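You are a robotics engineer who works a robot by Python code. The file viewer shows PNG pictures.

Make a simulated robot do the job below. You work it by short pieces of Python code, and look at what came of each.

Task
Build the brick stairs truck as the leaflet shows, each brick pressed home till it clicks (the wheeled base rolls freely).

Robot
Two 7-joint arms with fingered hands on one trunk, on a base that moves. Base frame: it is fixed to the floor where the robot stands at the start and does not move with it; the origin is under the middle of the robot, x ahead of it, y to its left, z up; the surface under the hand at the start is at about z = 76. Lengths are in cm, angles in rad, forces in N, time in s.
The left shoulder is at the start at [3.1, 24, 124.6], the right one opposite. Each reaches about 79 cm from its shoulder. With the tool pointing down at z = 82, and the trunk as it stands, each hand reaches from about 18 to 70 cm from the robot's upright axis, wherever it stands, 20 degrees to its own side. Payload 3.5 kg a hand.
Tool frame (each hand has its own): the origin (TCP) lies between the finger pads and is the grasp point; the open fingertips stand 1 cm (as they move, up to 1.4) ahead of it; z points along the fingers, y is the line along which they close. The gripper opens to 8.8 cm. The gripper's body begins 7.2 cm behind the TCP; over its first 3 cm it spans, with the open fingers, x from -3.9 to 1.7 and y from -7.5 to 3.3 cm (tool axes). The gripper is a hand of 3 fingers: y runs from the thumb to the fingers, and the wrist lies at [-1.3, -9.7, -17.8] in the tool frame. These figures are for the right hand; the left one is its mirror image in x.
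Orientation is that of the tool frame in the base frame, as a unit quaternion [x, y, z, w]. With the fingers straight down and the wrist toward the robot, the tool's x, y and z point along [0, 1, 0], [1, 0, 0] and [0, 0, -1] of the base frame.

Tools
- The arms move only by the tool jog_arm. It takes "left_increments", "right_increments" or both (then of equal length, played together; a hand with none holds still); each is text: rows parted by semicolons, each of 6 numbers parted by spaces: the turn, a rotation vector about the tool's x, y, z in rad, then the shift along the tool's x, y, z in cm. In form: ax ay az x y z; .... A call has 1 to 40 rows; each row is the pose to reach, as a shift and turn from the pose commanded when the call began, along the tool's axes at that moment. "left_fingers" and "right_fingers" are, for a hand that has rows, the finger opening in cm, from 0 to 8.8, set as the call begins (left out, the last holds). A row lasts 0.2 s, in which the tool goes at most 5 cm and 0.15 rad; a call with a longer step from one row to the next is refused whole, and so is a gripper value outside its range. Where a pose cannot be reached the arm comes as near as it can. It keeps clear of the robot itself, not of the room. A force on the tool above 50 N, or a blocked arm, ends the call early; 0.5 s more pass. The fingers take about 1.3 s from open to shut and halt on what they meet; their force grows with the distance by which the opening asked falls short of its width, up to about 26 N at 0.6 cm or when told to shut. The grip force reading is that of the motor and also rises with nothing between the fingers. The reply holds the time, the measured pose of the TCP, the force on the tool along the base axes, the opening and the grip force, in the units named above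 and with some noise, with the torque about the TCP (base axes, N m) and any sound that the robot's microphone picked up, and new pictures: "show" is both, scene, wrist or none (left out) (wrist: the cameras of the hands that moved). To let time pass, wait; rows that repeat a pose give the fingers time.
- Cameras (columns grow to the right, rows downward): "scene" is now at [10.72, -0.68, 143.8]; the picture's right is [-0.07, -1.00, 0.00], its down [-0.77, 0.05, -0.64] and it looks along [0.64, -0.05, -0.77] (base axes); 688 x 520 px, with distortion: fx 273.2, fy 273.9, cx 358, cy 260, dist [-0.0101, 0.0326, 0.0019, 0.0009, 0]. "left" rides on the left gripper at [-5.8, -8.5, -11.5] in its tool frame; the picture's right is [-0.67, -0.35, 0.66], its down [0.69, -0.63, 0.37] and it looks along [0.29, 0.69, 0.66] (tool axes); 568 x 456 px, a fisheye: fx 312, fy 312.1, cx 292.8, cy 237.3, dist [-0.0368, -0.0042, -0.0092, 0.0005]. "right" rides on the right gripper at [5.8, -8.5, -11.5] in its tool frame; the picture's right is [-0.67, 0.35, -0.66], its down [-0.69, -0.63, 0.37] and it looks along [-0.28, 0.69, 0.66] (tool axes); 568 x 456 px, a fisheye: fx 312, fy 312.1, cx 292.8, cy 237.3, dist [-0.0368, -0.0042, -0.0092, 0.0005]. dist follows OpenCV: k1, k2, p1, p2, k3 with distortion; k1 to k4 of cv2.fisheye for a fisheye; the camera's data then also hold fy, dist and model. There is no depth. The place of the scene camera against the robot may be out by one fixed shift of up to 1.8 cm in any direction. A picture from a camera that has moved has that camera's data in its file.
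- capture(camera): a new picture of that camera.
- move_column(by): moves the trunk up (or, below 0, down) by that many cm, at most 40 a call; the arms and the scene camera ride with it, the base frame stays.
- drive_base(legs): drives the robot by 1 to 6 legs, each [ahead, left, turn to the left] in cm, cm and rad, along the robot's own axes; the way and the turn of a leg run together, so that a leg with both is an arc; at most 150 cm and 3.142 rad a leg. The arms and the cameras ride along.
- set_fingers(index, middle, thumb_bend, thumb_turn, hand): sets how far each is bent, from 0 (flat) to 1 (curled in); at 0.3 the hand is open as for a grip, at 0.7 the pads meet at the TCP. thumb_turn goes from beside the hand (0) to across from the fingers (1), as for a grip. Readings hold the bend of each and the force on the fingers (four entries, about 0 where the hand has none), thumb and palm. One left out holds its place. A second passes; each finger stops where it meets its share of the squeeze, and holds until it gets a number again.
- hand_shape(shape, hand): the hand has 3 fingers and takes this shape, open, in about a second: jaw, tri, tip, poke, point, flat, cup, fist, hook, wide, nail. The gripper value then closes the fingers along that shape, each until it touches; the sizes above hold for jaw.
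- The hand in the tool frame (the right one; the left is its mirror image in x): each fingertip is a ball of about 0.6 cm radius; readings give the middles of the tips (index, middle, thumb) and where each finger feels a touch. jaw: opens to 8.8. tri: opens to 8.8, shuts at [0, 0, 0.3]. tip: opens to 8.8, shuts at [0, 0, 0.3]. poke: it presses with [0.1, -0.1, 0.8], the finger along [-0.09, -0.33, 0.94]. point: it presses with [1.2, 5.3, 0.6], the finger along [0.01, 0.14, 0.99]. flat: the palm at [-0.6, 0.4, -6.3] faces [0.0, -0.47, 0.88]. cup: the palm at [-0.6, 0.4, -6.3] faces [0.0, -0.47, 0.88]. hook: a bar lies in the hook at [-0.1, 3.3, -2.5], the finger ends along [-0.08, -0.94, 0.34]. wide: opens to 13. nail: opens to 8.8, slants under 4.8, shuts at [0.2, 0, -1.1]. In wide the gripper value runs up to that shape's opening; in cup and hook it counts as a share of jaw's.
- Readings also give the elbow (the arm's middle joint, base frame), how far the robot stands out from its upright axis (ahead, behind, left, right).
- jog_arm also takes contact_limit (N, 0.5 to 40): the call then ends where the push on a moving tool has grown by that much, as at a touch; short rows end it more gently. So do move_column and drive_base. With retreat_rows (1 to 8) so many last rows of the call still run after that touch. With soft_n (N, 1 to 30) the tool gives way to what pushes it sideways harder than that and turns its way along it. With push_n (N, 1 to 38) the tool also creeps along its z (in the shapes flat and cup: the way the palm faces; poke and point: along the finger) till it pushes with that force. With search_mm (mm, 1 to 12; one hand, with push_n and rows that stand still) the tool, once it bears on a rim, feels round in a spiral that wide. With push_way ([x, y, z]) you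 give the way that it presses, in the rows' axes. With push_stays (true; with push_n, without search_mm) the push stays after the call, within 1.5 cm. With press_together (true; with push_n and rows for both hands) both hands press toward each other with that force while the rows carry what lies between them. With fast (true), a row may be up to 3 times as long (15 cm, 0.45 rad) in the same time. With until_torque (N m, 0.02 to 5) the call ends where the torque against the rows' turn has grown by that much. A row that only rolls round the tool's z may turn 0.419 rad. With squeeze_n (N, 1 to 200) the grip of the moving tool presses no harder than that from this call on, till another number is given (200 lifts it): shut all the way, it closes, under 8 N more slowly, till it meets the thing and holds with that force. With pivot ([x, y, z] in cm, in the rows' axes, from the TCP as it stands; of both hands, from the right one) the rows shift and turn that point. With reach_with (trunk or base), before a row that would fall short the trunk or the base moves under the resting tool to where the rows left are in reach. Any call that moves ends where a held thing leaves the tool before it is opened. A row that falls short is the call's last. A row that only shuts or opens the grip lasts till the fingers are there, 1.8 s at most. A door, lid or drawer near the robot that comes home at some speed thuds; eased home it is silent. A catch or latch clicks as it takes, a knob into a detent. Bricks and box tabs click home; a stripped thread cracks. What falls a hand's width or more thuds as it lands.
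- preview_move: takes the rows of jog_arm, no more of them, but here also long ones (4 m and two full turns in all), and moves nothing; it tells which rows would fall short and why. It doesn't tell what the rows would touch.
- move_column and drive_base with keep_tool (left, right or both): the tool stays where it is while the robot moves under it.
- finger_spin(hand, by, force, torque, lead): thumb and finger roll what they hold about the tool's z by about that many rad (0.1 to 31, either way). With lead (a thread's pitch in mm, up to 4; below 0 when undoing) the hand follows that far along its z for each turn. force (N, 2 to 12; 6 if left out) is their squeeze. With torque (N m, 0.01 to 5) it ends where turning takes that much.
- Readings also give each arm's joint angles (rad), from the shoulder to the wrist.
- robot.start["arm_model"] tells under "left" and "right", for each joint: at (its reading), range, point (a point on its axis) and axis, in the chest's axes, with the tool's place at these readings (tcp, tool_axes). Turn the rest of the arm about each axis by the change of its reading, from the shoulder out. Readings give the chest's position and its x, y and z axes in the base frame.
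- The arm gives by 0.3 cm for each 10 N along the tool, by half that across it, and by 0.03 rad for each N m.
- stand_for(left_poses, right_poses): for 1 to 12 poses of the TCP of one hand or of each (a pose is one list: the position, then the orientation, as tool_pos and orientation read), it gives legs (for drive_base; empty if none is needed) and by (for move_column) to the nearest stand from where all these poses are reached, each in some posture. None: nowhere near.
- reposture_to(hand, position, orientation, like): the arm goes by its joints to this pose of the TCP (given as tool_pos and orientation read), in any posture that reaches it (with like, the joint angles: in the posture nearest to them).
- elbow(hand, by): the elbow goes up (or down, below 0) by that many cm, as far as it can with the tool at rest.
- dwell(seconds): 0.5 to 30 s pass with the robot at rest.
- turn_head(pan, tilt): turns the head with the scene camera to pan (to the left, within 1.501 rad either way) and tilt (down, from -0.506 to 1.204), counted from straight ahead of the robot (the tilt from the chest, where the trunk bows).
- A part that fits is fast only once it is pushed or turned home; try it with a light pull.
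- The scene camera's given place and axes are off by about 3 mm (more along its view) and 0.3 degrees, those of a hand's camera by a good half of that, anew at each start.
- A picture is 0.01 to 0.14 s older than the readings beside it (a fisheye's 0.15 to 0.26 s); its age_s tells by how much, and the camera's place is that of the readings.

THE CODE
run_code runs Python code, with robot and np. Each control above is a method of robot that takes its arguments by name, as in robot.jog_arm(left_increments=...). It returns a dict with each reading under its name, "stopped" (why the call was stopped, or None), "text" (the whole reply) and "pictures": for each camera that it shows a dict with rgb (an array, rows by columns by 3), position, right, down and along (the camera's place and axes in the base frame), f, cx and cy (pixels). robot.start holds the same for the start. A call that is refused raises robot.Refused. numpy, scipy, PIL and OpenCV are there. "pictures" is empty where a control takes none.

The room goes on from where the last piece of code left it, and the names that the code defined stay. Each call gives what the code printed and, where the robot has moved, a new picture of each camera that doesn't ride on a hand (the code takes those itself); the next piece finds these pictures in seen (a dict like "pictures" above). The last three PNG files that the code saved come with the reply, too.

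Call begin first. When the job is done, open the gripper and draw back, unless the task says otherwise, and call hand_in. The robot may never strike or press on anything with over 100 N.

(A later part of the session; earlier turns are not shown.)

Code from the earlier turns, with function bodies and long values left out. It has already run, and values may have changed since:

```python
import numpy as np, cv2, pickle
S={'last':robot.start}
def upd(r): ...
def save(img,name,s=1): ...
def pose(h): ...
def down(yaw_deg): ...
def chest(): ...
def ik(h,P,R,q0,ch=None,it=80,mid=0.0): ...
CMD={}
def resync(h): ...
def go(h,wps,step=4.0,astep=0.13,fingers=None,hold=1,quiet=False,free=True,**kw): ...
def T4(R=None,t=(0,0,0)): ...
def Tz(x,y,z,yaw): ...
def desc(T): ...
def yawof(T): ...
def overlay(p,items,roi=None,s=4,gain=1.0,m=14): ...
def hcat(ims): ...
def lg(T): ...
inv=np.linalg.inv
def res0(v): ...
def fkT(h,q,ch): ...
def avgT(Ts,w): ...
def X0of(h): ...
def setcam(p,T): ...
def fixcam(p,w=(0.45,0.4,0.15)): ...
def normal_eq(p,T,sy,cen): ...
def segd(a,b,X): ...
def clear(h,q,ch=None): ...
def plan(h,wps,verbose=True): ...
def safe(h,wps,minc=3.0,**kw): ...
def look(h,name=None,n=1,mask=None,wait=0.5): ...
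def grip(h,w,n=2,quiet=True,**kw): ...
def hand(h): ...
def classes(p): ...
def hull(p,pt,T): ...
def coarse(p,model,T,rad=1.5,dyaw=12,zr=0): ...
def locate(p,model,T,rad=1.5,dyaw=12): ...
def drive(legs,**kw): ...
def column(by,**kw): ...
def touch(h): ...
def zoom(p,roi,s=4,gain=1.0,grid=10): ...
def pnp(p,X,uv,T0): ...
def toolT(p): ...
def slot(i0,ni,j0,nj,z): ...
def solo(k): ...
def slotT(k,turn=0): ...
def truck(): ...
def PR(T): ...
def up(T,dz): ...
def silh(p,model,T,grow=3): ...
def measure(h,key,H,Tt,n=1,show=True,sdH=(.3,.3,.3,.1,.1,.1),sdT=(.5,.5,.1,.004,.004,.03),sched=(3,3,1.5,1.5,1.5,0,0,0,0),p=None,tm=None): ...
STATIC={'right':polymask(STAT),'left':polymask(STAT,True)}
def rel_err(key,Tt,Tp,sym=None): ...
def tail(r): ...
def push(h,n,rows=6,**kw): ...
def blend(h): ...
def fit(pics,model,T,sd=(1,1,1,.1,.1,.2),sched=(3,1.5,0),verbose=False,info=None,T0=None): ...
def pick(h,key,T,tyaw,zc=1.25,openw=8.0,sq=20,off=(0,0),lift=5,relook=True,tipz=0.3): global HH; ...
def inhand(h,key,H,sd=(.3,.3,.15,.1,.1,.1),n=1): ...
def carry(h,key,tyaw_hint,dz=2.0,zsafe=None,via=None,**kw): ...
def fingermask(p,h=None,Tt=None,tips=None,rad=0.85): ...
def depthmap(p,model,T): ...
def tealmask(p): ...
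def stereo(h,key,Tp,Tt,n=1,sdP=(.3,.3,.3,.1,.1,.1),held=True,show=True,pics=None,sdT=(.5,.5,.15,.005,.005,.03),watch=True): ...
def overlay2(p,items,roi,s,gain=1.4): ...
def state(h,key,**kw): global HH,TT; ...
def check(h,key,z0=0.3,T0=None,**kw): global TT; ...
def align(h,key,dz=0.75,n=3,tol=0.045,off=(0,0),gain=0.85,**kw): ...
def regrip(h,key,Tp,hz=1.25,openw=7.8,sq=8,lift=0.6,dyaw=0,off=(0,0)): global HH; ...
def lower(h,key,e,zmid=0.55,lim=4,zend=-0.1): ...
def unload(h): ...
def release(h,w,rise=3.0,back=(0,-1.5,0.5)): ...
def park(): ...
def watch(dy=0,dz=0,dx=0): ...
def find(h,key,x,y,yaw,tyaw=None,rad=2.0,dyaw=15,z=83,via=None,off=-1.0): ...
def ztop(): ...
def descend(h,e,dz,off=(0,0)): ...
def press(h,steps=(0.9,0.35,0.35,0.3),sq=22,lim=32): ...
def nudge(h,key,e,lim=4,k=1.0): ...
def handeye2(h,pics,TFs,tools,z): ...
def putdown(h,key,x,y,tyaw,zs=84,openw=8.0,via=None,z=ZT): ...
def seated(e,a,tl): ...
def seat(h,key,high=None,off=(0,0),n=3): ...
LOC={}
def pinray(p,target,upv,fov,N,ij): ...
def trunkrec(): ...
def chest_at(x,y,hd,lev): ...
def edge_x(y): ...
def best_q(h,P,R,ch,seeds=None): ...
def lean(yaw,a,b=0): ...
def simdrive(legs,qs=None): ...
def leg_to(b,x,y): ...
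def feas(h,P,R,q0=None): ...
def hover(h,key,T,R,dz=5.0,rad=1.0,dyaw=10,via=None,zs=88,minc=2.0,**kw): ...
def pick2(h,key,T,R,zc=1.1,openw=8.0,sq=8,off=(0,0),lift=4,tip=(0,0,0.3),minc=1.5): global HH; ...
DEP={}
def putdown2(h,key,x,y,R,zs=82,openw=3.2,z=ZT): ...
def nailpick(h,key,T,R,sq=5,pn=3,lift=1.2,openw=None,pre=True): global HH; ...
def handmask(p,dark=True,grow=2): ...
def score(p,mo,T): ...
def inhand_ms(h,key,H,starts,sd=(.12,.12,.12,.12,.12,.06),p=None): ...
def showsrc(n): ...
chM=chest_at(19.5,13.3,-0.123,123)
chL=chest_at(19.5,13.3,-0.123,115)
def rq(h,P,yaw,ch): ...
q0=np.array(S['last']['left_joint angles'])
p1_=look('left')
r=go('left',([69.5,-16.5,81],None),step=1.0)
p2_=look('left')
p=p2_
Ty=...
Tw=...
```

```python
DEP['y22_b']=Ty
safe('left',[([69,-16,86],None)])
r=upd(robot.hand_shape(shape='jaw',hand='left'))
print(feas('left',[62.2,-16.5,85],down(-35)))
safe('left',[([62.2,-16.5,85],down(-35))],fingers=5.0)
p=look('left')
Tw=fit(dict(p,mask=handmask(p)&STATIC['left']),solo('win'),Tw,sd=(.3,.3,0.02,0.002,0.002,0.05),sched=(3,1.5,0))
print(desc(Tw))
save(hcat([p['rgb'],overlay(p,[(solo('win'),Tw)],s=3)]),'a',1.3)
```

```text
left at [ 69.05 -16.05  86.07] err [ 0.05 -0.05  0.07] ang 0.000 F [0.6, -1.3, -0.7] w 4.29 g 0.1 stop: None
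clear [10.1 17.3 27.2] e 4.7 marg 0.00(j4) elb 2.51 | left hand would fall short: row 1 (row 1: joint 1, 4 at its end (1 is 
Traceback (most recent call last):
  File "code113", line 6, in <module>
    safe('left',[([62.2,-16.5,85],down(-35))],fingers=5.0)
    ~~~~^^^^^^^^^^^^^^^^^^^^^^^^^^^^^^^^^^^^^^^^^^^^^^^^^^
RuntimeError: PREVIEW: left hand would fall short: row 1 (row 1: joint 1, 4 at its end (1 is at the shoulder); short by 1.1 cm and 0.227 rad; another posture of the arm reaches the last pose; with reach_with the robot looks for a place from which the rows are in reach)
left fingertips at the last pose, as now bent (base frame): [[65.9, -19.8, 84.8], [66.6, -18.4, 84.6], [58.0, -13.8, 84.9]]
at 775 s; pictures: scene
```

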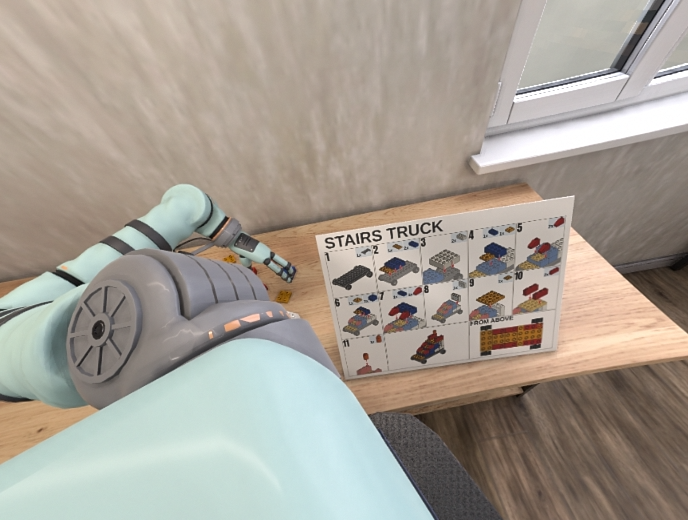

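```python
print(feas('left',[87,-3,82],down(-40)))
safe('left',[([80,-8,86],down(-70)),([87,-3,83],down(-40))],fingers=5.0)
p=look('left')
Ta=locate(p,solo('p1'),Tz(88,-3,76,0),rad=2.5,dyaw=45)
print(desc(Ta))
save(hcat([p['rgb'],overlay(p,[(solo('p1'),Ta)],s=4)]),'a',1.3)
```

```text
clear [19.7 18.3  5.2] e 0.0 marg 0.32(j1) elb 1.44 | every row is in reach left fingertips at the last pose, as now bent (b
left at [87.12 -3.08 83.02] err [ 0.12 -0.08  0.02] ang 0.007 F [0.2, 0.0, 0.2] w 5.06 g 0.0 stop: None
xyz [88.451 -2.447 76.001] yaw 13.94 up(-0.0,-0.0)deg
at 779 s; pictures: scene, a.png
```

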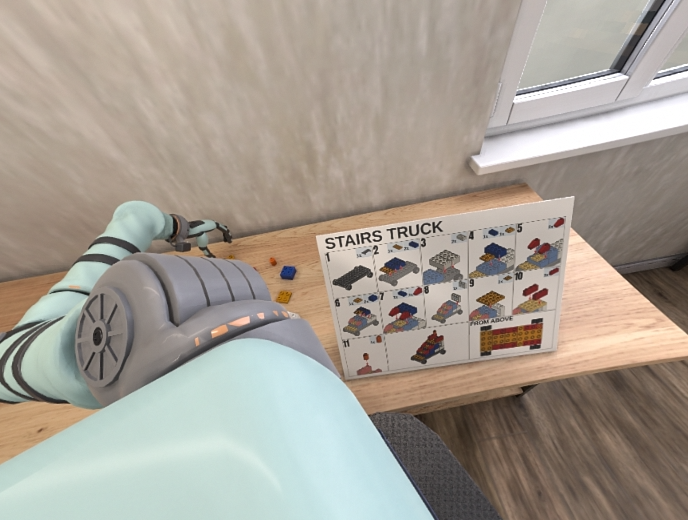

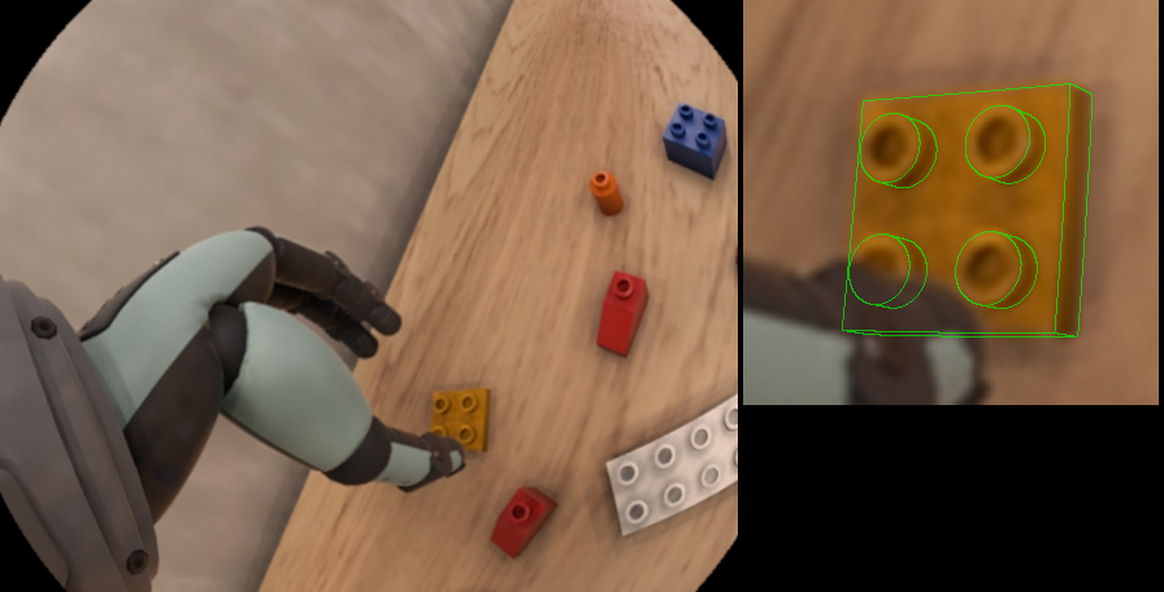

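```python
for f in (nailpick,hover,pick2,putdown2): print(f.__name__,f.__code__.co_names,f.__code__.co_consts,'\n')
safe('left',[([77,7,84],down(-74))])
p=look('left')
Tbd=locate(p,solo('b3'),DEP['blue_d'],rad=1.5,dyaw=8); print(desc(Tbd),desc(DEP['blue_d']))
save(hcat([p['rgb'],overlay(p,[(solo('b3'),Tbd)],s=3)]),'a',1.3)
print(feas('left',[88.45,-2.45,76],down(-76)))
```

```text
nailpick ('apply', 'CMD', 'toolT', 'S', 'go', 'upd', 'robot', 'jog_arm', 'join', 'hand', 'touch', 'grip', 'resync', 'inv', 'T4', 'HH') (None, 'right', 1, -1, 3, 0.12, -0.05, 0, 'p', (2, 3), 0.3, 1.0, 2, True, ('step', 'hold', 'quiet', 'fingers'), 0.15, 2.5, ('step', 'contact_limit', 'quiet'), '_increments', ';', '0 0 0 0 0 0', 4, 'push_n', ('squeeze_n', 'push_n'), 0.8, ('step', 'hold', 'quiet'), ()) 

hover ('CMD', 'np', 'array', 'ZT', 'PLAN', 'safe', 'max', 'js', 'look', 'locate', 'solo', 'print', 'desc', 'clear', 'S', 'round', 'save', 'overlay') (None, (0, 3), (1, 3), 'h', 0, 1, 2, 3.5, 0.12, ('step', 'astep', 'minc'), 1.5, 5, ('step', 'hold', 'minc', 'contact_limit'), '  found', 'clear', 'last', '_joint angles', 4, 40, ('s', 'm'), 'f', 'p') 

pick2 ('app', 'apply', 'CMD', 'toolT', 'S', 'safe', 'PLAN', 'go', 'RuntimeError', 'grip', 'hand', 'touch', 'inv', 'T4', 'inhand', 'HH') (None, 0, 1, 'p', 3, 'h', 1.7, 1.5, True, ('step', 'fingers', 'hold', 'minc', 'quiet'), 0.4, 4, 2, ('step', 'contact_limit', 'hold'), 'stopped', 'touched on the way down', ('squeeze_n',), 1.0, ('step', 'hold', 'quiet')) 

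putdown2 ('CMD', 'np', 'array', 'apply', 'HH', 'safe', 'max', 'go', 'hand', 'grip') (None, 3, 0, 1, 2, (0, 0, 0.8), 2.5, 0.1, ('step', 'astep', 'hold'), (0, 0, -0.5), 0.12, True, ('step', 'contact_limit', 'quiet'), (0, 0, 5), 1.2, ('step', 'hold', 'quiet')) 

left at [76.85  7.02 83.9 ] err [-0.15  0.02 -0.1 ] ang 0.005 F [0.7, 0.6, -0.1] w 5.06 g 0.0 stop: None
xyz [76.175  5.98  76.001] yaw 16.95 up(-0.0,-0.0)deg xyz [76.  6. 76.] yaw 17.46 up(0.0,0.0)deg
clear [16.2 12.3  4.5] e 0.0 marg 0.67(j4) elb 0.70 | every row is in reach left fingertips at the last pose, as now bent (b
at 781 s; pictures: scene, a.png
```

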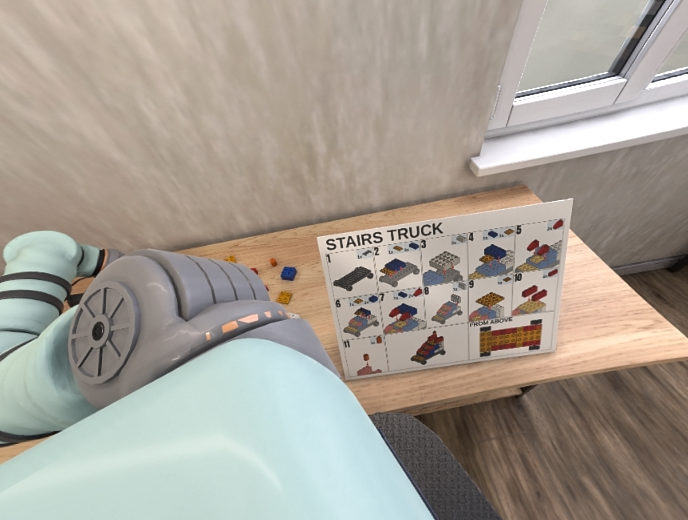

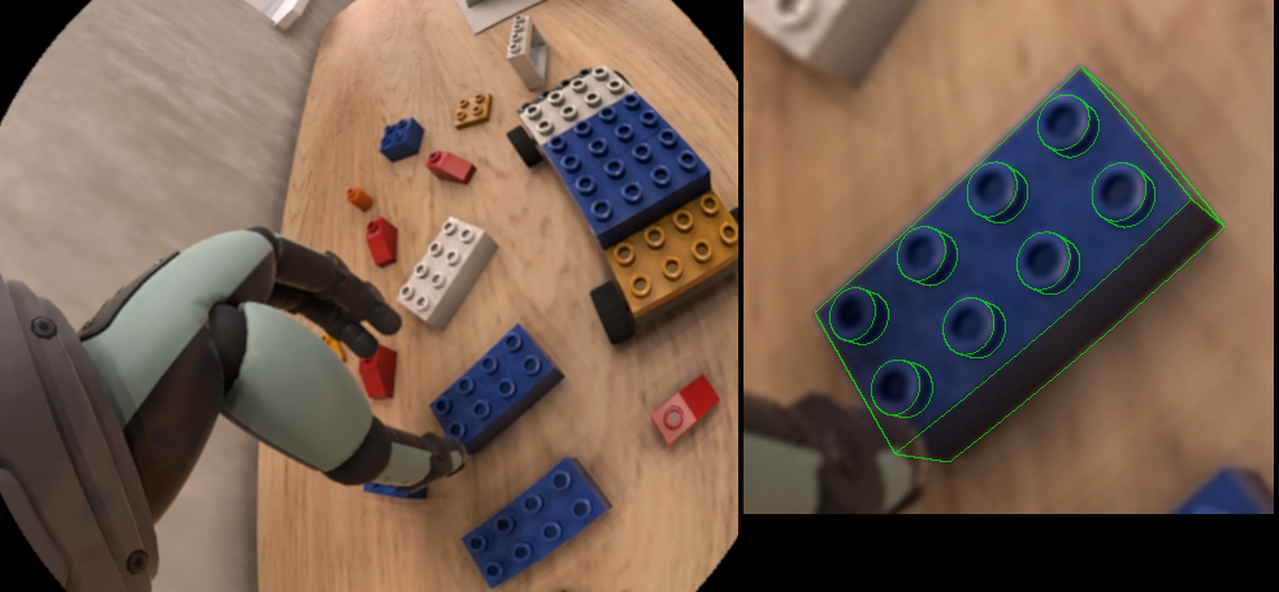

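```python
DEP['blue_d']=Tbd
safe('left',[([87,-2,83],down(-76))])
r=upd(robot.hand_shape(shape='nail',hand='left')); grip('left',4.4,n=2)
Ta=hover('left','p1',Ta,down(-76),dz=4.0,zs=82)
Ta_=Ta if isinstance(Ta,np.ndarray) else Ta[0]
ya=yawof(Ta_); ya=(ya+76+45)%90-45-76; print(ya)
HH=nailpick('left','p1',Ta_,down(ya),openw=4.3,lift=1.2)
p=look('left'); save(zoom(p,(200,190,420,400),4),'a')
print(S['last']['left_width'],S['last']['left_gripper_force'])
```

```text
left at [87.16 -1.8  82.95] err [ 0.16  0.2  -0.05] ang 0.003 F [0.5, -0.4, 0.0] w 5.06 g 0.2 stop: None
left at [88.44 -2.35 81.98] err [-0.01  0.1  -0.02] ang 0.003 F [0.0, -0.1, -0.2] w 4.28 g 0.1 stop: None
left at [88.5  -2.49 80.31] err [ 0.05 -0.04 -0.33] ang 0.003 F [-0.6, -0.2, 0.3] w 4.28 g 0.1 stop: None
left q [-0.567, 0.887, 1.03, 0.873, 2.206, -1.662, -1.004] elbow [59.16, 2.46, 102.68]
  found xyz [88.448 -2.541 76.002] yaw 13.99 up(-0.0,0.0)deg clear [17.5 16.8  4.5]
-76.00952903415393
left at [88.66 -2.49 75.64] err [0.05 0.03 0.64] ang 0.002 F [-0.4, -0.3, 0.2] w 4.28 g 0.1 stop: stopped in row 7 (left hand): the force on the tool changed by as much as was asked; the commanded pose now lies on the row's line, as far along as the tool got
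left nail w 4.28 g 0.0 tips [[-0.06, 2.81, -1.05], [0.76, -0.32, -4.06], [0.02, -2.76, -1.07]] bend [0.57, 0.93, 0.38, 1.0] ff [1.1, 0.0, 0.0, 0.1, 2.6, 0.0] F [-0.3, -0.7, 3.5]
   touch [[-0.33, 2.58, -0.44], None, [0.32, -2.35, -0.42]] pos [88.65 -2.5  75.62]
left nail w 3.0 g 4.9 tips [[-0.09, 1.91, -1.1], [0.71, -0.28, -4.04], [-0.07, -2.3, -1.15]] bend [0.7, 0.94, 0.45, 1.0] ff [1.9, 0.0, 0.0, 0.0, 1.2, 0.1] F [0.0, 0.1, -0.5]
   touch [[-0.17, 1.49, -0.89], None, [-0.12, -1.76, -1.1]] pos [88.57 -2.65 75.48]
left nail w 2.67 g 5.1 tips [[-0.12, 1.81, -1.04], [0.73, -0.29, -4.74], [-0.17, -2.07, -1.13]] bend [0.7, 0.99, 0.5, 1.0] ff [5.1, 0.1, 0.0, 0.0, 5.5, 0.0] F [0.7, -0.3, 0.1]
   touch [[-0.06, 1.55, -0.74], None, [0.12, -1.68, -0.61]] pos [88.78 -2.63 76.59]
2.67 4.7
at 795 s; pictures: scene, f.png, a.png
```

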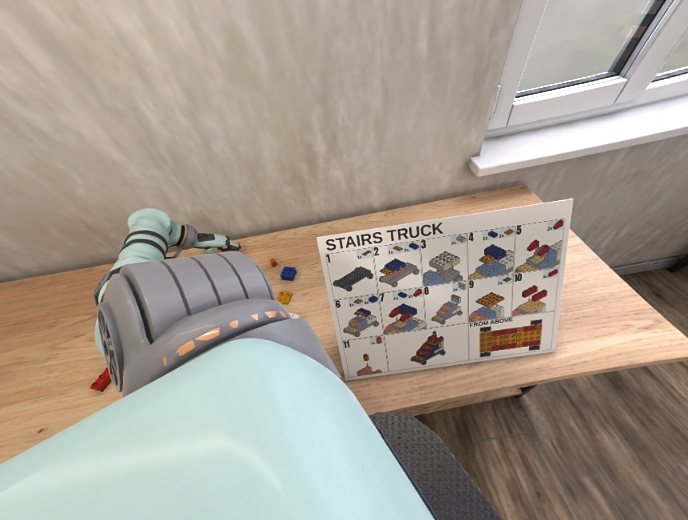

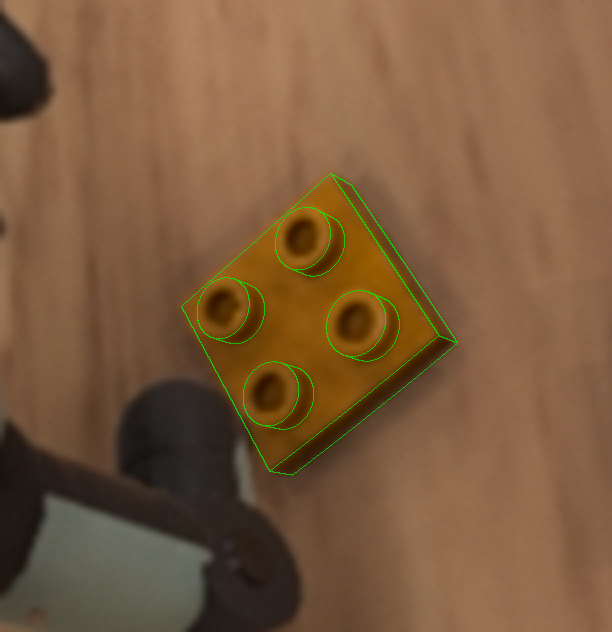

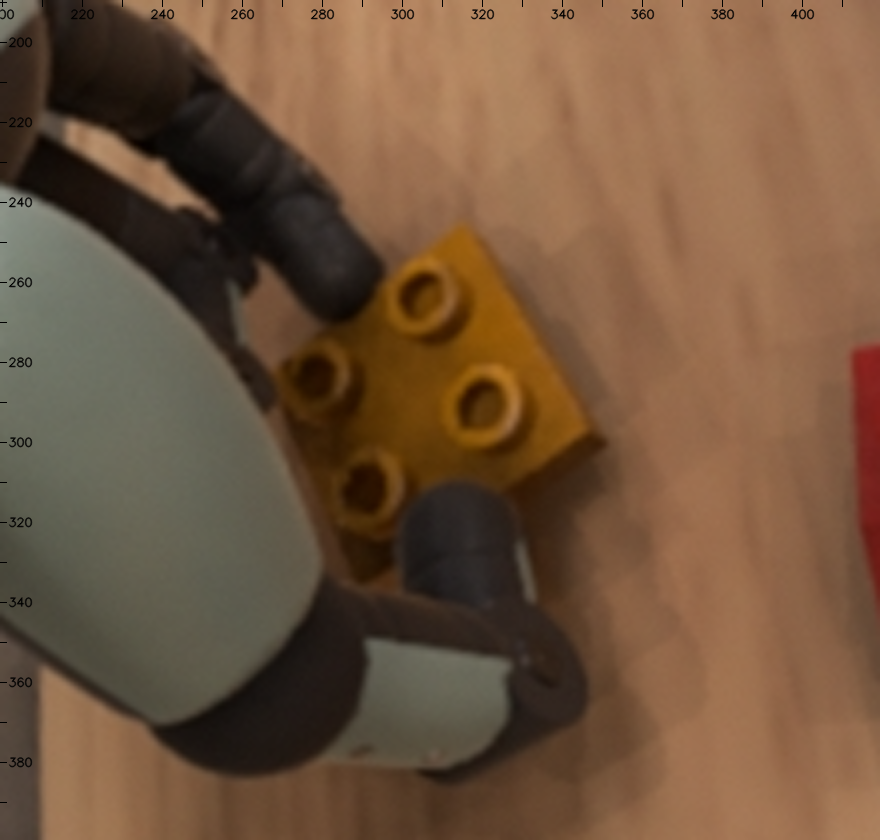

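```python
P0=CMD['left'][0]
r=go('left',([P0[0],P0[1],80.0],None),step=0.8)
print(feas('left',[76.2,6.0,80],down(-35)))
r=safe('left',[([76.2,6.0,80.0],down(-35))],step=1.0,astep=0.05)
p=look('left'); 
Tbd=fit(dict(p,mask=handmask(p)&STATIC['left']&~silh(p,solo('p1'),toolT(p)@HH,grow=10)),solo('b3'),Tbd,sd=(.2,.2,.02,.002,.002,.03))
Hn=inhand('left','p1',HH,sd=(.2,.2,.2,.25,.25,.1))
print(desc(Tbd)); print(desc(toolT(p)@Hn))
save(overlay(p,[(solo('p1'),toolT(p)@Hn),(solo('b3'),Tbd)],s=5),'a')
```

```text
left at [88.64 -2.51 80.  ] err [-0.03  0.13  0.  ] ang 0.000 F [0.7, 0.4, -0.8] w 2.67 g 5.0 stop: None
clear [20.3 16.3 17. ] e 0.0 marg 0.22(j1) elb 1.60 | every row is in reach left fingertips at the last pose, as now bent (b
left at [76.15  6.09 80.22] err [-0.05  0.09  0.22] ang 0.004 F [1.3, -0.6, 0.7] w 2.67 g 5.2 stop: None
Traceback (most recent call last):
  File "code117", line 7, in <module>
    Tbd=fit(dict(p,mask=handmask(p)&STATIC['left']&~silh(p,solo('p1'),toolT(p)@HH,grow=10)),solo('b3'),Tbd,sd=(.2,.2,.02,.002,.002,.03))
                                                                      ~~~~~~~~^~~
ValueError: matmul: Input operand 1 does not have enough dimensions (has 0, gufunc core with signature (n?,k),(k,m?)->(n?,m?) requires 1)
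at 801 s; pictures: scene
```

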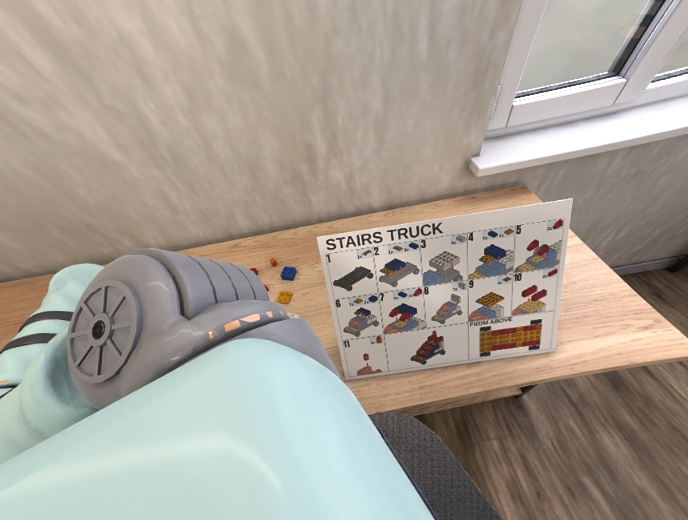

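```python
HH=inv(T4(down(0),[0,0,0]))@Tz(0,0,0,0); HH[:3,3]=[-0.15,-0.1,-0.3]
Tbd=fit(dict(p,mask=handmask(p)&STATIC['left']&~silh(p,solo('p1'),toolT(p)@HH,grow=10)),solo('b3'),Tbd,sd=(.2,.2,.02,.002,.002,.03))
Tp=fit(dict(p,mask=handmask(p)&STATIC['left']),solo('p1'),toolT(p)@HH,sd=(.15,.15,.15,.25,.25,.1),sched=(5,3,3,1.5,1.5,0))
print(desc(Tbd)); print(desc(Tp)); print((inv(toolT(p))@Tp)[:3,3], desc(toolT(p)))
save(overlay(p,[(solo('p1'),Tp),(solo('b3'),Tbd)],roi=(220,200,420,400),s=5),'a')
```

```text
xyz [76.045  5.962 75.995] yaw 17.02 up(-0.0,-0.0)deg
xyz [76.014  6.027 80.35 ] yaw -37.01 up(-9.7,-6.9)deg
[-0.082 -0.085 -0.244] xyz [76.13   6.046 80.107] yaw 54.94 up(-0.1,0.1)deg
at 801 s; pictures: a.png
```

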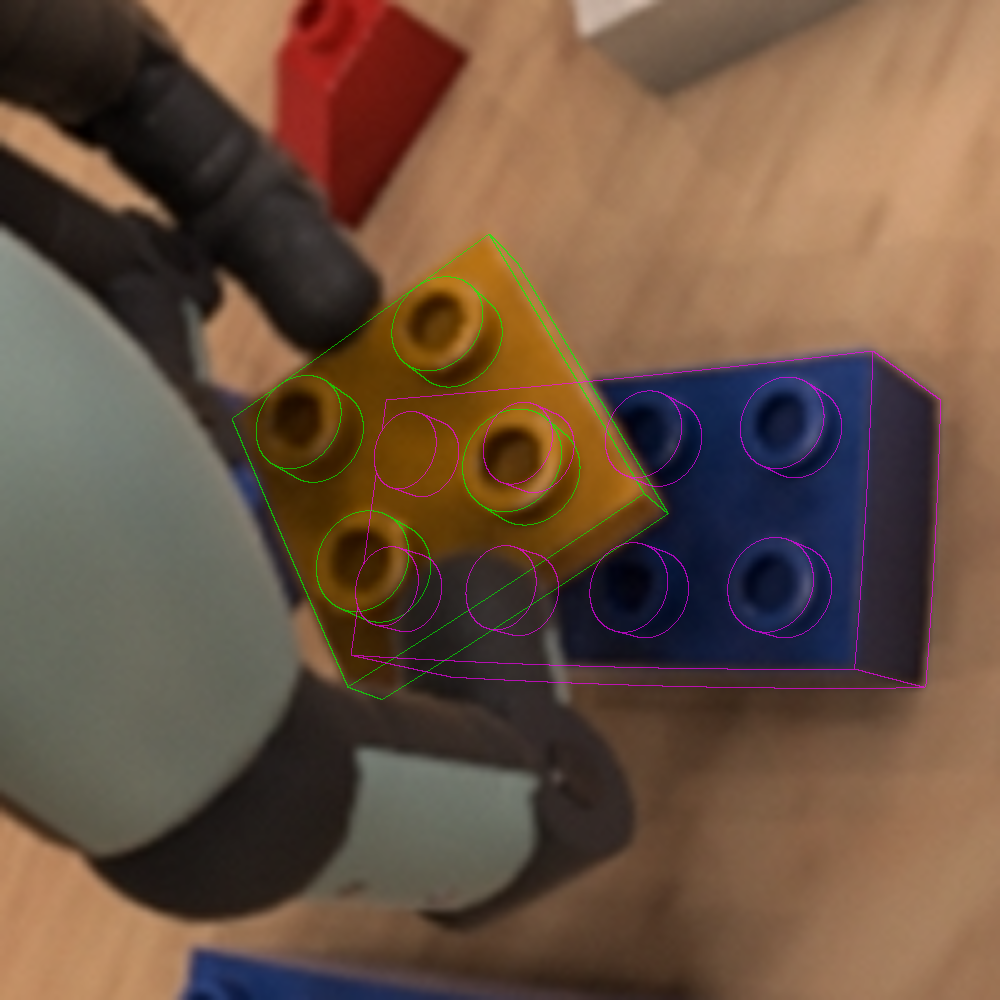

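```python
P0=CMD['left'][0]
r=go('left',([P0[0],P0[1],78.9],None),step=0.5,quiet=True)
r=go('left',([P0[0],P0[1],77.8],None),step=0.12,contact_limit=2.0)
pa=look('left')
grip('left',4.4,n=3)
P0=CMD['left'][0]
r=go('left',([P0[0],P0[1],83],None),step=1.0)
p=look('left')
Tp=fit(dict(p,mask=handmask(p)&STATIC['left']),solo('p1'),Tz(76.05,6.0,78.34,-37),sd=(.3,.3,.05,.02,.02,.1),sched=(5,3,3,1.5,1.5,0))
print(desc(Tp))
save(hcat([zoom(pa,(220,200,420,400),3),overlay(p,[(solo('p1'),Tp),(solo('b3'),Tbd)],s=4)]),'a')
```

```text
left at [76.26  6.05 78.27] err [0.07 0.03 0.47] ang 0.001 F [0.7, 0.8, -0.3] w 2.68 g 4.4 stop: stopped in row 10 (left hand): the force on the tool changed by as much as was asked; the commanded pose now lies on the row's line, as far along as the tool got
left at [76.09  6.23 82.89] err [-0.17  0.18 -0.11] ang 0.003 F [0.6, 0.0, -0.1] w 4.21 g 0.0 stop: None
xyz [75.952  5.957 78.378] yaw -37.19 up(-1.0,-0.6)deg
at 809 s; pictures: scene, a.png
```

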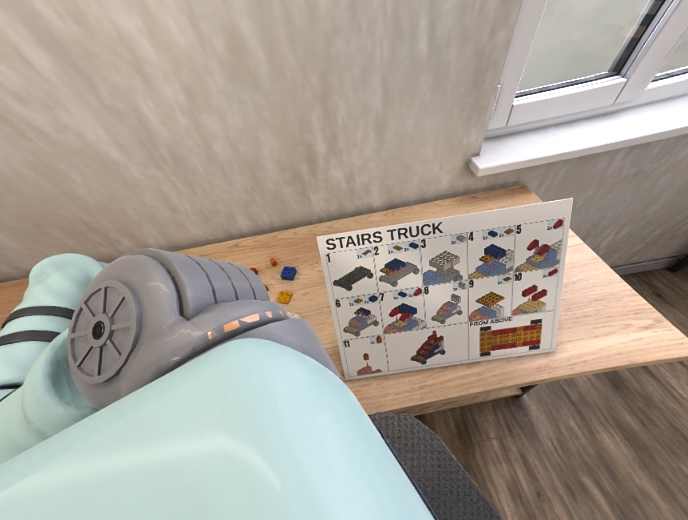

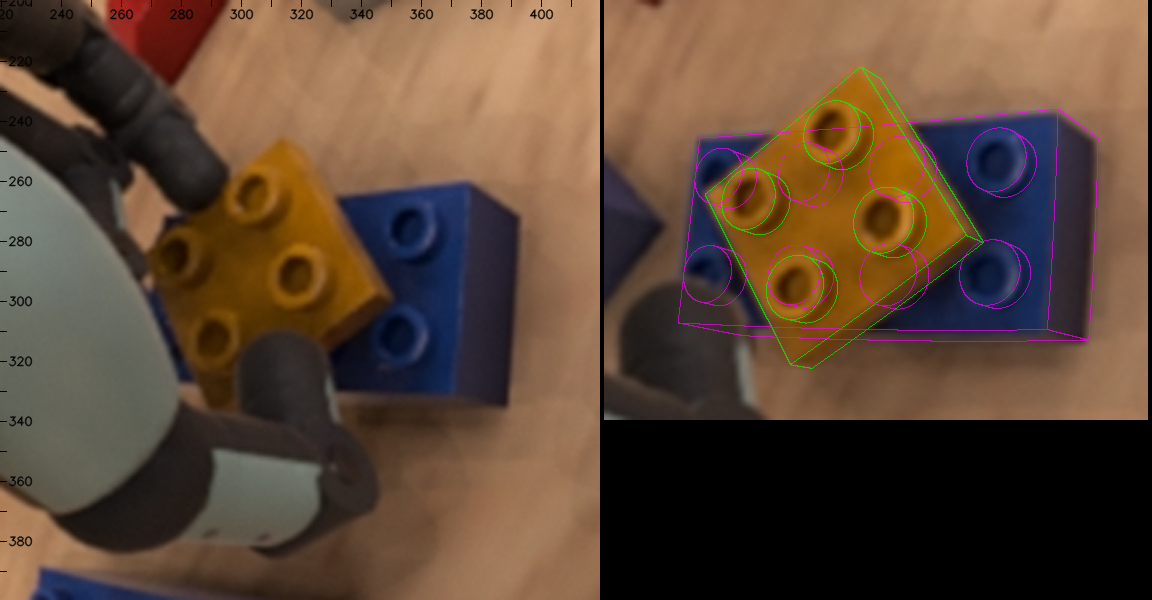

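```python
DEP['y22_a']=Tp
safe('left',[([76,0,86],down(-60))])
r=upd(robot.hand_shape(shape='jaw',hand='left'))
print(chest()[0])
column(8.0)
resync('left'); resync('right')
print(chest()[0], pose('left')[0])
print(feas('left',[62.2,-16.5,84],down(-35)))
print(feas('left',[62.2,-16.5,79],down(-35)))
print(feas('left',[62.2,-16.5,79],down(-125)))
```

```text
left at [76.02  0.05 86.01] err [0.02 0.05 0.01] ang 0.006 F [-0.8, 0.0, 0.0] w 4.21 g 0.0 stop: None
[ 16.76 -22.01 115.33]
column None [16.17, -19.89, 123.6] [-31.1, 14.3]
[ 16.17 -19.89 123.6 ] [75.98  0.04 93.89]
clear [ 8.7 19.2 27.5] e 0.0 marg 0.15(j4) elb 2.36 | every row is in reach left fingertips at the last pose, as now bent (b
clear [ 7.7 15.3 27.5] e 0.0 marg 0.31(j4) elb 2.20 | every row is in reach left fingertips at the last pose, as now bent (b
clear [ 6.4 15.3 22.6] e 0.0 marg 0.39(j1) elb 1.83 | every row is in reach left fingertips at the last pose, as now bent (b
at 812 s; pictures: scene
```

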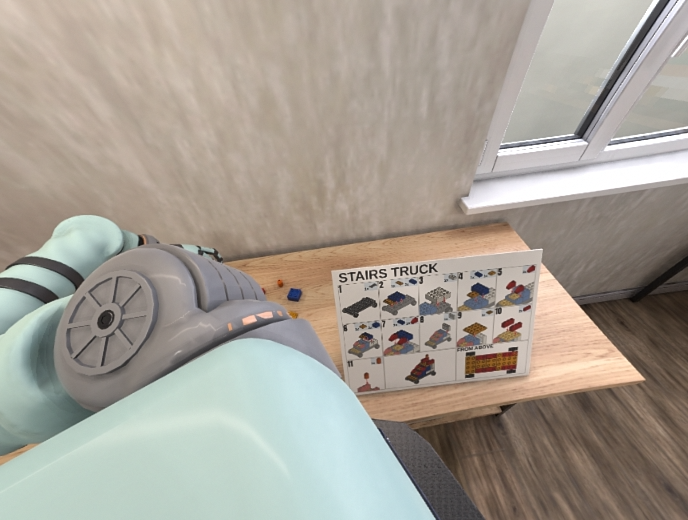

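```python
safe('left',[([66,-12,88],down(-45)),([62.2,-16.5,84],down(-35))],fingers=5.0)
p=look('left')
Tw=fit(dict(p,mask=handmask(p)&STATIC['left']),solo('win'),Tw,sd=(.3,.3,0.02,0.002,0.002,0.05),sched=(3,1.5,0))
print(desc(Tw))
save(hcat([zoom(p,(250,190,450,400),4),overlay(p,[(solo('win'),Tw)],s=4)]),'a')
showsrc('part'); showsrc('prims'); showsrc('render'); showsrc('synth')
```

```text
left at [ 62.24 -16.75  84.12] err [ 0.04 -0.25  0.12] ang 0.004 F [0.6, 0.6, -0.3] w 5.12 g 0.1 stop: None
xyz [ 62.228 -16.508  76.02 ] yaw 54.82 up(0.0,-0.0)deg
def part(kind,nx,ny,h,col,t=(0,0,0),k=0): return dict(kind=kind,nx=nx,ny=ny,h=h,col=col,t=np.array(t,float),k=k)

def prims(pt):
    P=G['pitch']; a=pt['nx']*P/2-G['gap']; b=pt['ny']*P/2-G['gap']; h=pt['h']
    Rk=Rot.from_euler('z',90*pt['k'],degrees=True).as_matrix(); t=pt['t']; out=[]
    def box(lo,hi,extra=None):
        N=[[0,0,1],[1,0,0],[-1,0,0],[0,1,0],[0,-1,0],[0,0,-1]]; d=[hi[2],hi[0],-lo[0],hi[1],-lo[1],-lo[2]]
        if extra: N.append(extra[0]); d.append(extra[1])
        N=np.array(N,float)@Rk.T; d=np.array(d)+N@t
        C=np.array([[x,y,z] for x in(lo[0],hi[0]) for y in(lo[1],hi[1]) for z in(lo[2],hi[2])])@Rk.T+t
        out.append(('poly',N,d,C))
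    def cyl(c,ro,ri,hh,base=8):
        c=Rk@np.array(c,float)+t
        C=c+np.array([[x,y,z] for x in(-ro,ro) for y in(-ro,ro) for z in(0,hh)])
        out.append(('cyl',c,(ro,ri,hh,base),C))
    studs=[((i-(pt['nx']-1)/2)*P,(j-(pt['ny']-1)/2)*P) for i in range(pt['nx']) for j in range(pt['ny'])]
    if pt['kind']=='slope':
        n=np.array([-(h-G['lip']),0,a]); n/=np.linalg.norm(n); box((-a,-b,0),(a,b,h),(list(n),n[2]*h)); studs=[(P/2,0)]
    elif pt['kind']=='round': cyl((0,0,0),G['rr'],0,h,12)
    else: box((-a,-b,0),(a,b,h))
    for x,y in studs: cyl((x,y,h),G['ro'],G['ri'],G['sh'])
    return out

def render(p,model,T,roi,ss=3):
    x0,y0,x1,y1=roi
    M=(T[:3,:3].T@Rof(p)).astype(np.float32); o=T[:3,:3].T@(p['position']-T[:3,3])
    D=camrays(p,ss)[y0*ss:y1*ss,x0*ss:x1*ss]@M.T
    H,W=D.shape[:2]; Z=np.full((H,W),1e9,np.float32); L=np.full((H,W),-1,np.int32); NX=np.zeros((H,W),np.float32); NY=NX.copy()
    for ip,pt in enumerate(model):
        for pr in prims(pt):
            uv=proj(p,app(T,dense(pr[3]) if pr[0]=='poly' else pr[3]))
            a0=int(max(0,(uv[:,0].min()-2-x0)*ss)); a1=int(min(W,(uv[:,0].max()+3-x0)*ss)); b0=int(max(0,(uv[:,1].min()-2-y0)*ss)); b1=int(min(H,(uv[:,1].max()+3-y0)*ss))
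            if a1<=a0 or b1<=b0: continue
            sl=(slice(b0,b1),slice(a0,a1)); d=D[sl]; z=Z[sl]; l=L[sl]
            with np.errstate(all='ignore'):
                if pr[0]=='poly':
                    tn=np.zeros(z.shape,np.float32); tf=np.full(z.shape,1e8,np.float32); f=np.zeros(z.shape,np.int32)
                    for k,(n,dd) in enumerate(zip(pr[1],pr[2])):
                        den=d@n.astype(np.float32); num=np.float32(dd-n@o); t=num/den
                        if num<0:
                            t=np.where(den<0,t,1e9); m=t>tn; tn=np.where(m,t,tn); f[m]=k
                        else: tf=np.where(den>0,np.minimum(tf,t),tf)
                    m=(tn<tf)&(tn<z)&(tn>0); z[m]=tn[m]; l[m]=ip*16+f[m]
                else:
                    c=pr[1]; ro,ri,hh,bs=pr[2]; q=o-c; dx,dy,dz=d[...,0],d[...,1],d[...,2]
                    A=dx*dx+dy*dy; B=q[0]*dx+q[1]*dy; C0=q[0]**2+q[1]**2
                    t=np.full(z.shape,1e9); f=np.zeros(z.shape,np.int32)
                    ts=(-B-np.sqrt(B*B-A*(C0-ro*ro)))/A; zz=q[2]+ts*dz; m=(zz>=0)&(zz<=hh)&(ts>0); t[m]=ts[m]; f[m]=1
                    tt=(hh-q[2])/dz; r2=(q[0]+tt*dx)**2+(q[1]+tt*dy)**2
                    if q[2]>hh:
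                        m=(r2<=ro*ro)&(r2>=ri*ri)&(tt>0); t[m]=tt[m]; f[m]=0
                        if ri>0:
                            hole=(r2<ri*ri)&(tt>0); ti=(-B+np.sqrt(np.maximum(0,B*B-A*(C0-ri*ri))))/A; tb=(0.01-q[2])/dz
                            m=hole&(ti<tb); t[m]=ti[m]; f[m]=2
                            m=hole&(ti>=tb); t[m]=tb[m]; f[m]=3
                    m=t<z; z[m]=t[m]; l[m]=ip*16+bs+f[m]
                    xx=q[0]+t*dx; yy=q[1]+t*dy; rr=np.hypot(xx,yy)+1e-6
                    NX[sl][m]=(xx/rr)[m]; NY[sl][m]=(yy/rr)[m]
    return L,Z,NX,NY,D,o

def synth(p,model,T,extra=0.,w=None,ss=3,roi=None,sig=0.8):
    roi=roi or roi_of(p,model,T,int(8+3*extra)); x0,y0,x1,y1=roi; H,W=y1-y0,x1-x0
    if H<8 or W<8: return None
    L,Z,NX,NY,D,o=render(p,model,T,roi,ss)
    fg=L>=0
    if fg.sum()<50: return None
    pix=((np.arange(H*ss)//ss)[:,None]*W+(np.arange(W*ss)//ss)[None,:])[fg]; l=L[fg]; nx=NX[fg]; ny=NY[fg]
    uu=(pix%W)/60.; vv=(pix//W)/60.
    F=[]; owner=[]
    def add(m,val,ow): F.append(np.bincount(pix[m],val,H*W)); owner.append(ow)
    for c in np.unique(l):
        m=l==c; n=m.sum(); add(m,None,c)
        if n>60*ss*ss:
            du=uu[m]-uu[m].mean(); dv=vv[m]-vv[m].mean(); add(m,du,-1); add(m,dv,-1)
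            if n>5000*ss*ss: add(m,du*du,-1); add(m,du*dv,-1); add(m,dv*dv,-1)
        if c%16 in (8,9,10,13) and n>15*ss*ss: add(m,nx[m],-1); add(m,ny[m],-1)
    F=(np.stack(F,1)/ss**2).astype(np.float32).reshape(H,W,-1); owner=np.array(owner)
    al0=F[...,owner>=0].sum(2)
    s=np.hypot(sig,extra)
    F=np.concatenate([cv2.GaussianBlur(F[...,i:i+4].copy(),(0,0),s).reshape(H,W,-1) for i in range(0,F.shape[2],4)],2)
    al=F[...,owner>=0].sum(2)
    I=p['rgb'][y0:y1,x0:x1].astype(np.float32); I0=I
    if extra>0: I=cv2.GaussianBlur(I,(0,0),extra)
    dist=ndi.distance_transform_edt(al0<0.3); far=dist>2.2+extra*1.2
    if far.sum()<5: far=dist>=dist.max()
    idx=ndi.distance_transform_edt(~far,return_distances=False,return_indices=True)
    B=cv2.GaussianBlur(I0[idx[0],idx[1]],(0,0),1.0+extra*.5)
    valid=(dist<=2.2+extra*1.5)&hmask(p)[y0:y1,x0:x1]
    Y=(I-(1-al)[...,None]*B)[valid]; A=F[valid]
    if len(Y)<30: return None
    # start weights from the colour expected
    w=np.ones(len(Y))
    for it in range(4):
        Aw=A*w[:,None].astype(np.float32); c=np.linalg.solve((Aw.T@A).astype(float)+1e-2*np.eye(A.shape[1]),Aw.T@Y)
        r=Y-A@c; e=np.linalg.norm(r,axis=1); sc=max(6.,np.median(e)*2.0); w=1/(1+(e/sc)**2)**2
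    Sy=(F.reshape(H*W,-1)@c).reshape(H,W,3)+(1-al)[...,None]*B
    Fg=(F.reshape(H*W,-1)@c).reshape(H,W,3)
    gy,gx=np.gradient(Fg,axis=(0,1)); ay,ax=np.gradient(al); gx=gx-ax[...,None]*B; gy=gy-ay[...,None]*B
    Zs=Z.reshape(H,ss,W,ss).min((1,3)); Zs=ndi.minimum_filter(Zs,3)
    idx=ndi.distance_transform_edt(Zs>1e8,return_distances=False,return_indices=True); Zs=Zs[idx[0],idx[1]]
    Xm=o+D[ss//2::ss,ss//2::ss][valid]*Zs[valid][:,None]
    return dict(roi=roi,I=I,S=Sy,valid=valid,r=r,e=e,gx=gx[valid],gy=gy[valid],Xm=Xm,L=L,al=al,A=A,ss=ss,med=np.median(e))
at 815 s; pictures: scene, a.png
```

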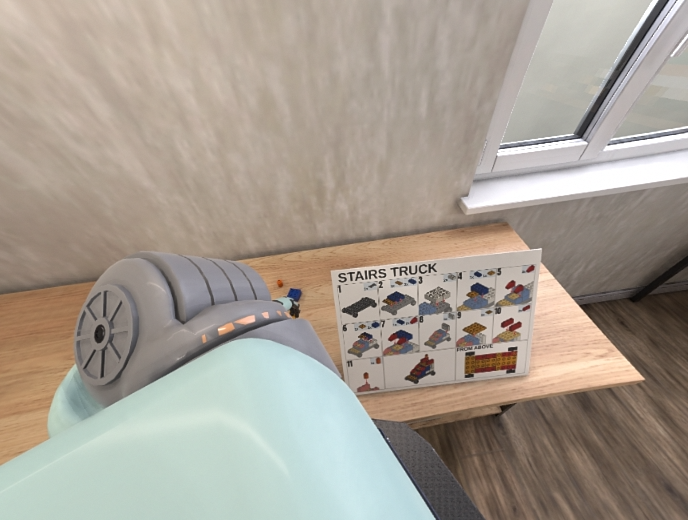

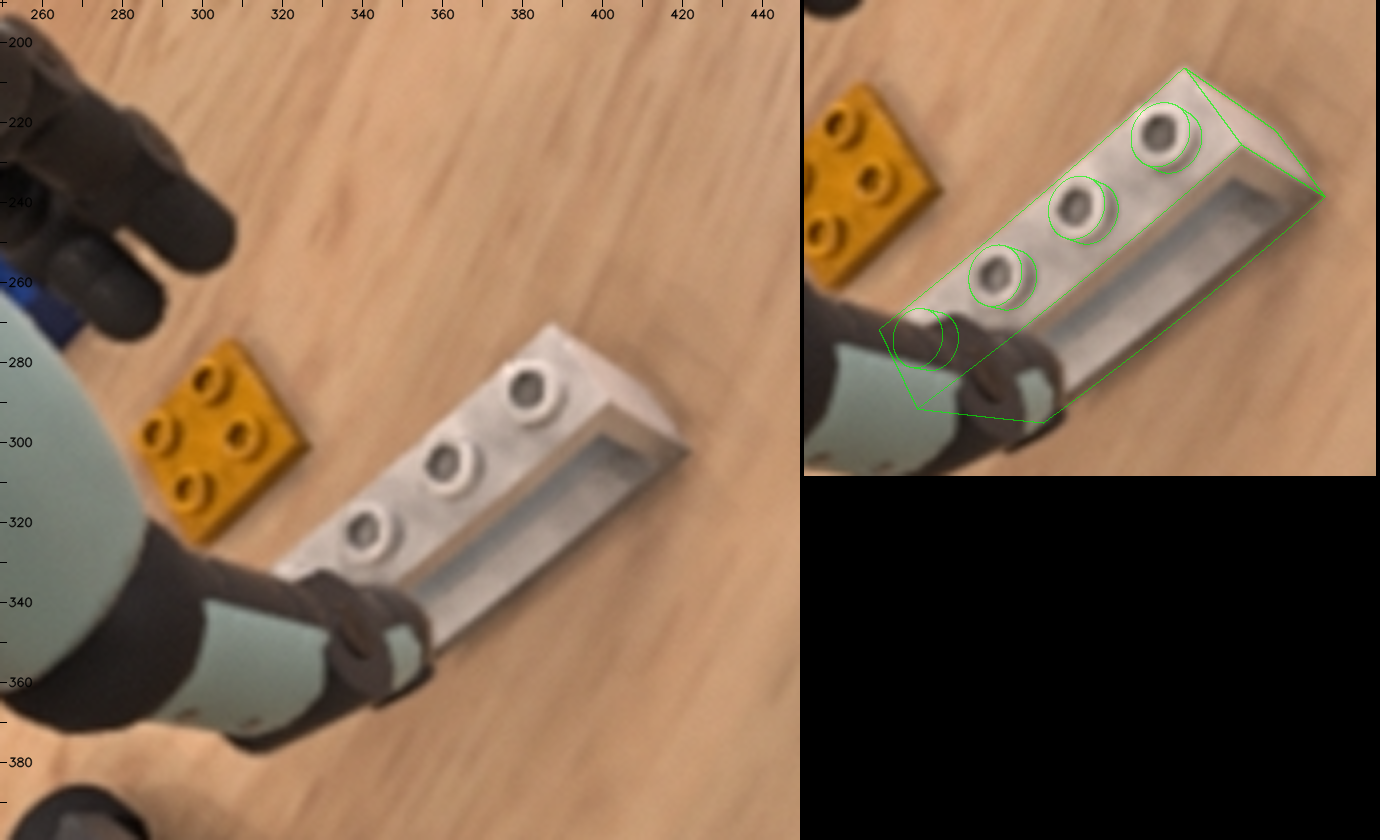

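```python
print(feas('left',[58.5,-14.5,80],down(-112)))
print(rq('right',[58.5,-14.5,78.5],-22,chM))
pick2('left','win',Tw,down(yawof(Tw)-90),zc=3.5,openw=3.6,sq=5,lift=1.0)
print(HH[:3,3]); p=look('left'); save(overlay(p,[(solo('win'),toolT(p)@HH)],s=4),'a')
```

```text
clear [ 8.5 16.3 28.5] e 0.0 marg 0.14(j1) elb 1.99 | every row is in reach left fingertips at the last pose, as now bent (b
8/10 m0.65
Traceback (most recent call last):
  File "code122", line 4, in <module>
    pick2('left','win',Tw,down(yawof(Tw)-90),zc=3.5,openw=3.6,sq=5,lift=1.0)
    ~~~~~^^^^^^^^^^^^^^^^^^^^^^^^^^^^^^^^^^^^^^^^^^^^^^^^^^^^^^^^^^^^^^^^^^^
  File "code90", line 11, in pick2
    safe(h,(c+[0,0,PLAN[key]['h']-zc+1.7],R),step=1.5,fingers=openw,hold=3,minc=minc,quiet=True)
    ~~~~^^^^^^^^^^^^^^^^^^^^^^^^^^^^^^^^^^^^^^^^^^^^^^^^^^^^^^^^^^^^^^^^^^^^^^^^^^^^^^^^^^^^^^^^
RuntimeError: PREVIEW: left hand would fall short: row 1 (row 1: joint 4 at its end (1 is at the shoulder); short by 21.7 cm and 0.0 rad; another posture of the arm reaches the last pose; with reach_with the robot looks for a place from which the rows are in reach)
left fingertips at the last pose, as now bent (base frame): [[38.3, -33.0, 85.1], [39.1, -31.8, 85.1], [33.4, -28.9, 85.1]]
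at 815 s; pictures: scene
```

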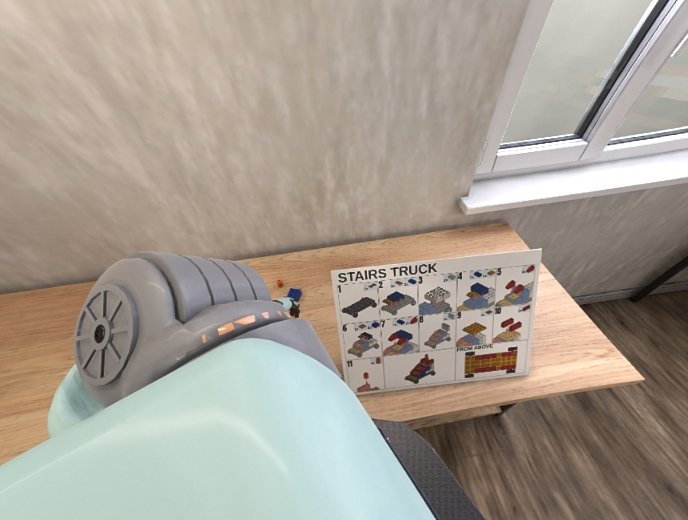

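```python
_pick2,_nailpick=pick2,nailpick
def _guard(h):
    assert S['p']['cam']==h and np.linalg.norm(CMD[h][0]-toolT(S['p'])[:3,3])<0.7,'stale picture'
def pick2(h,*a,**k): _guard(h); return _pick2(h,*a,**k)
def nailpick(h,*a,**k): _guard(h); return _nailpick(h,*a,**k)
S['p']=p=look('left')
Tw=fit(dict(p,mask=handmask(p)&STATIC['left']),solo('win'),Tw,sd=(.3,.3,0.02,0.002,0.002,0.05),sched=(3,1.5,0)); print(desc(Tw))
pick2('left','win',Tw,down(yawof(Tw)-90),zc=3.5,openw=3.6,sq=5,lift=1.0)
print(HH[:3,3]); p=look('left'); save(overlay(p,[(solo('win'),toolT(p)@HH)],s=4),'a')
```

```text
xyz [ 62.228 -16.511  76.022] yaw 54.81 up(-0.0,-0.0)deg
left at [ 62.32 -16.42  79.8 ] err [ 0.08 -0.02  0.04] ang 0.002 F [-0.7, 0.5, 0.8] w 3.58 g 0.1 stop: None
left jaw w 1.01 g 5.2 tips [[-0.46, 1.34, 0.32], [0.85, 1.07, 0.4], [-0.01, -1.19, 0.31]] bend [0.64, 0.65, 0.66, 1.0] ff [2.6, 3.0, 0.1, 0.1, 5.6, 0.0] F [0.5, -0.6, 1.3]
   touch [[-0.5, 0.97, 0.36], [0.93, 0.71, 0.33], [-0.01, -0.82, 0.2]] pos [ 62.31 -16.4   79.82]
left jaw w 0.95 g 5.5 tips [[-0.46, 1.34, 0.32], [0.85, 1.07, 0.4], [-0.01, -1.19, 0.31]] bend [0.64, 0.65, 0.66, 1.0] ff [2.6, 3.0, 0.0, 0.0, 5.5, 0.0] F [0.1, 0.1, -0.4]
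  in hand [-0.127  0.059  3.693] expected [-0.108  0.034  3.747] rot [-0.6 -0.7 -5. ]
[-0.127  0.059  3.693]
at 823 s; pictures: scene, h.png, a.png
```

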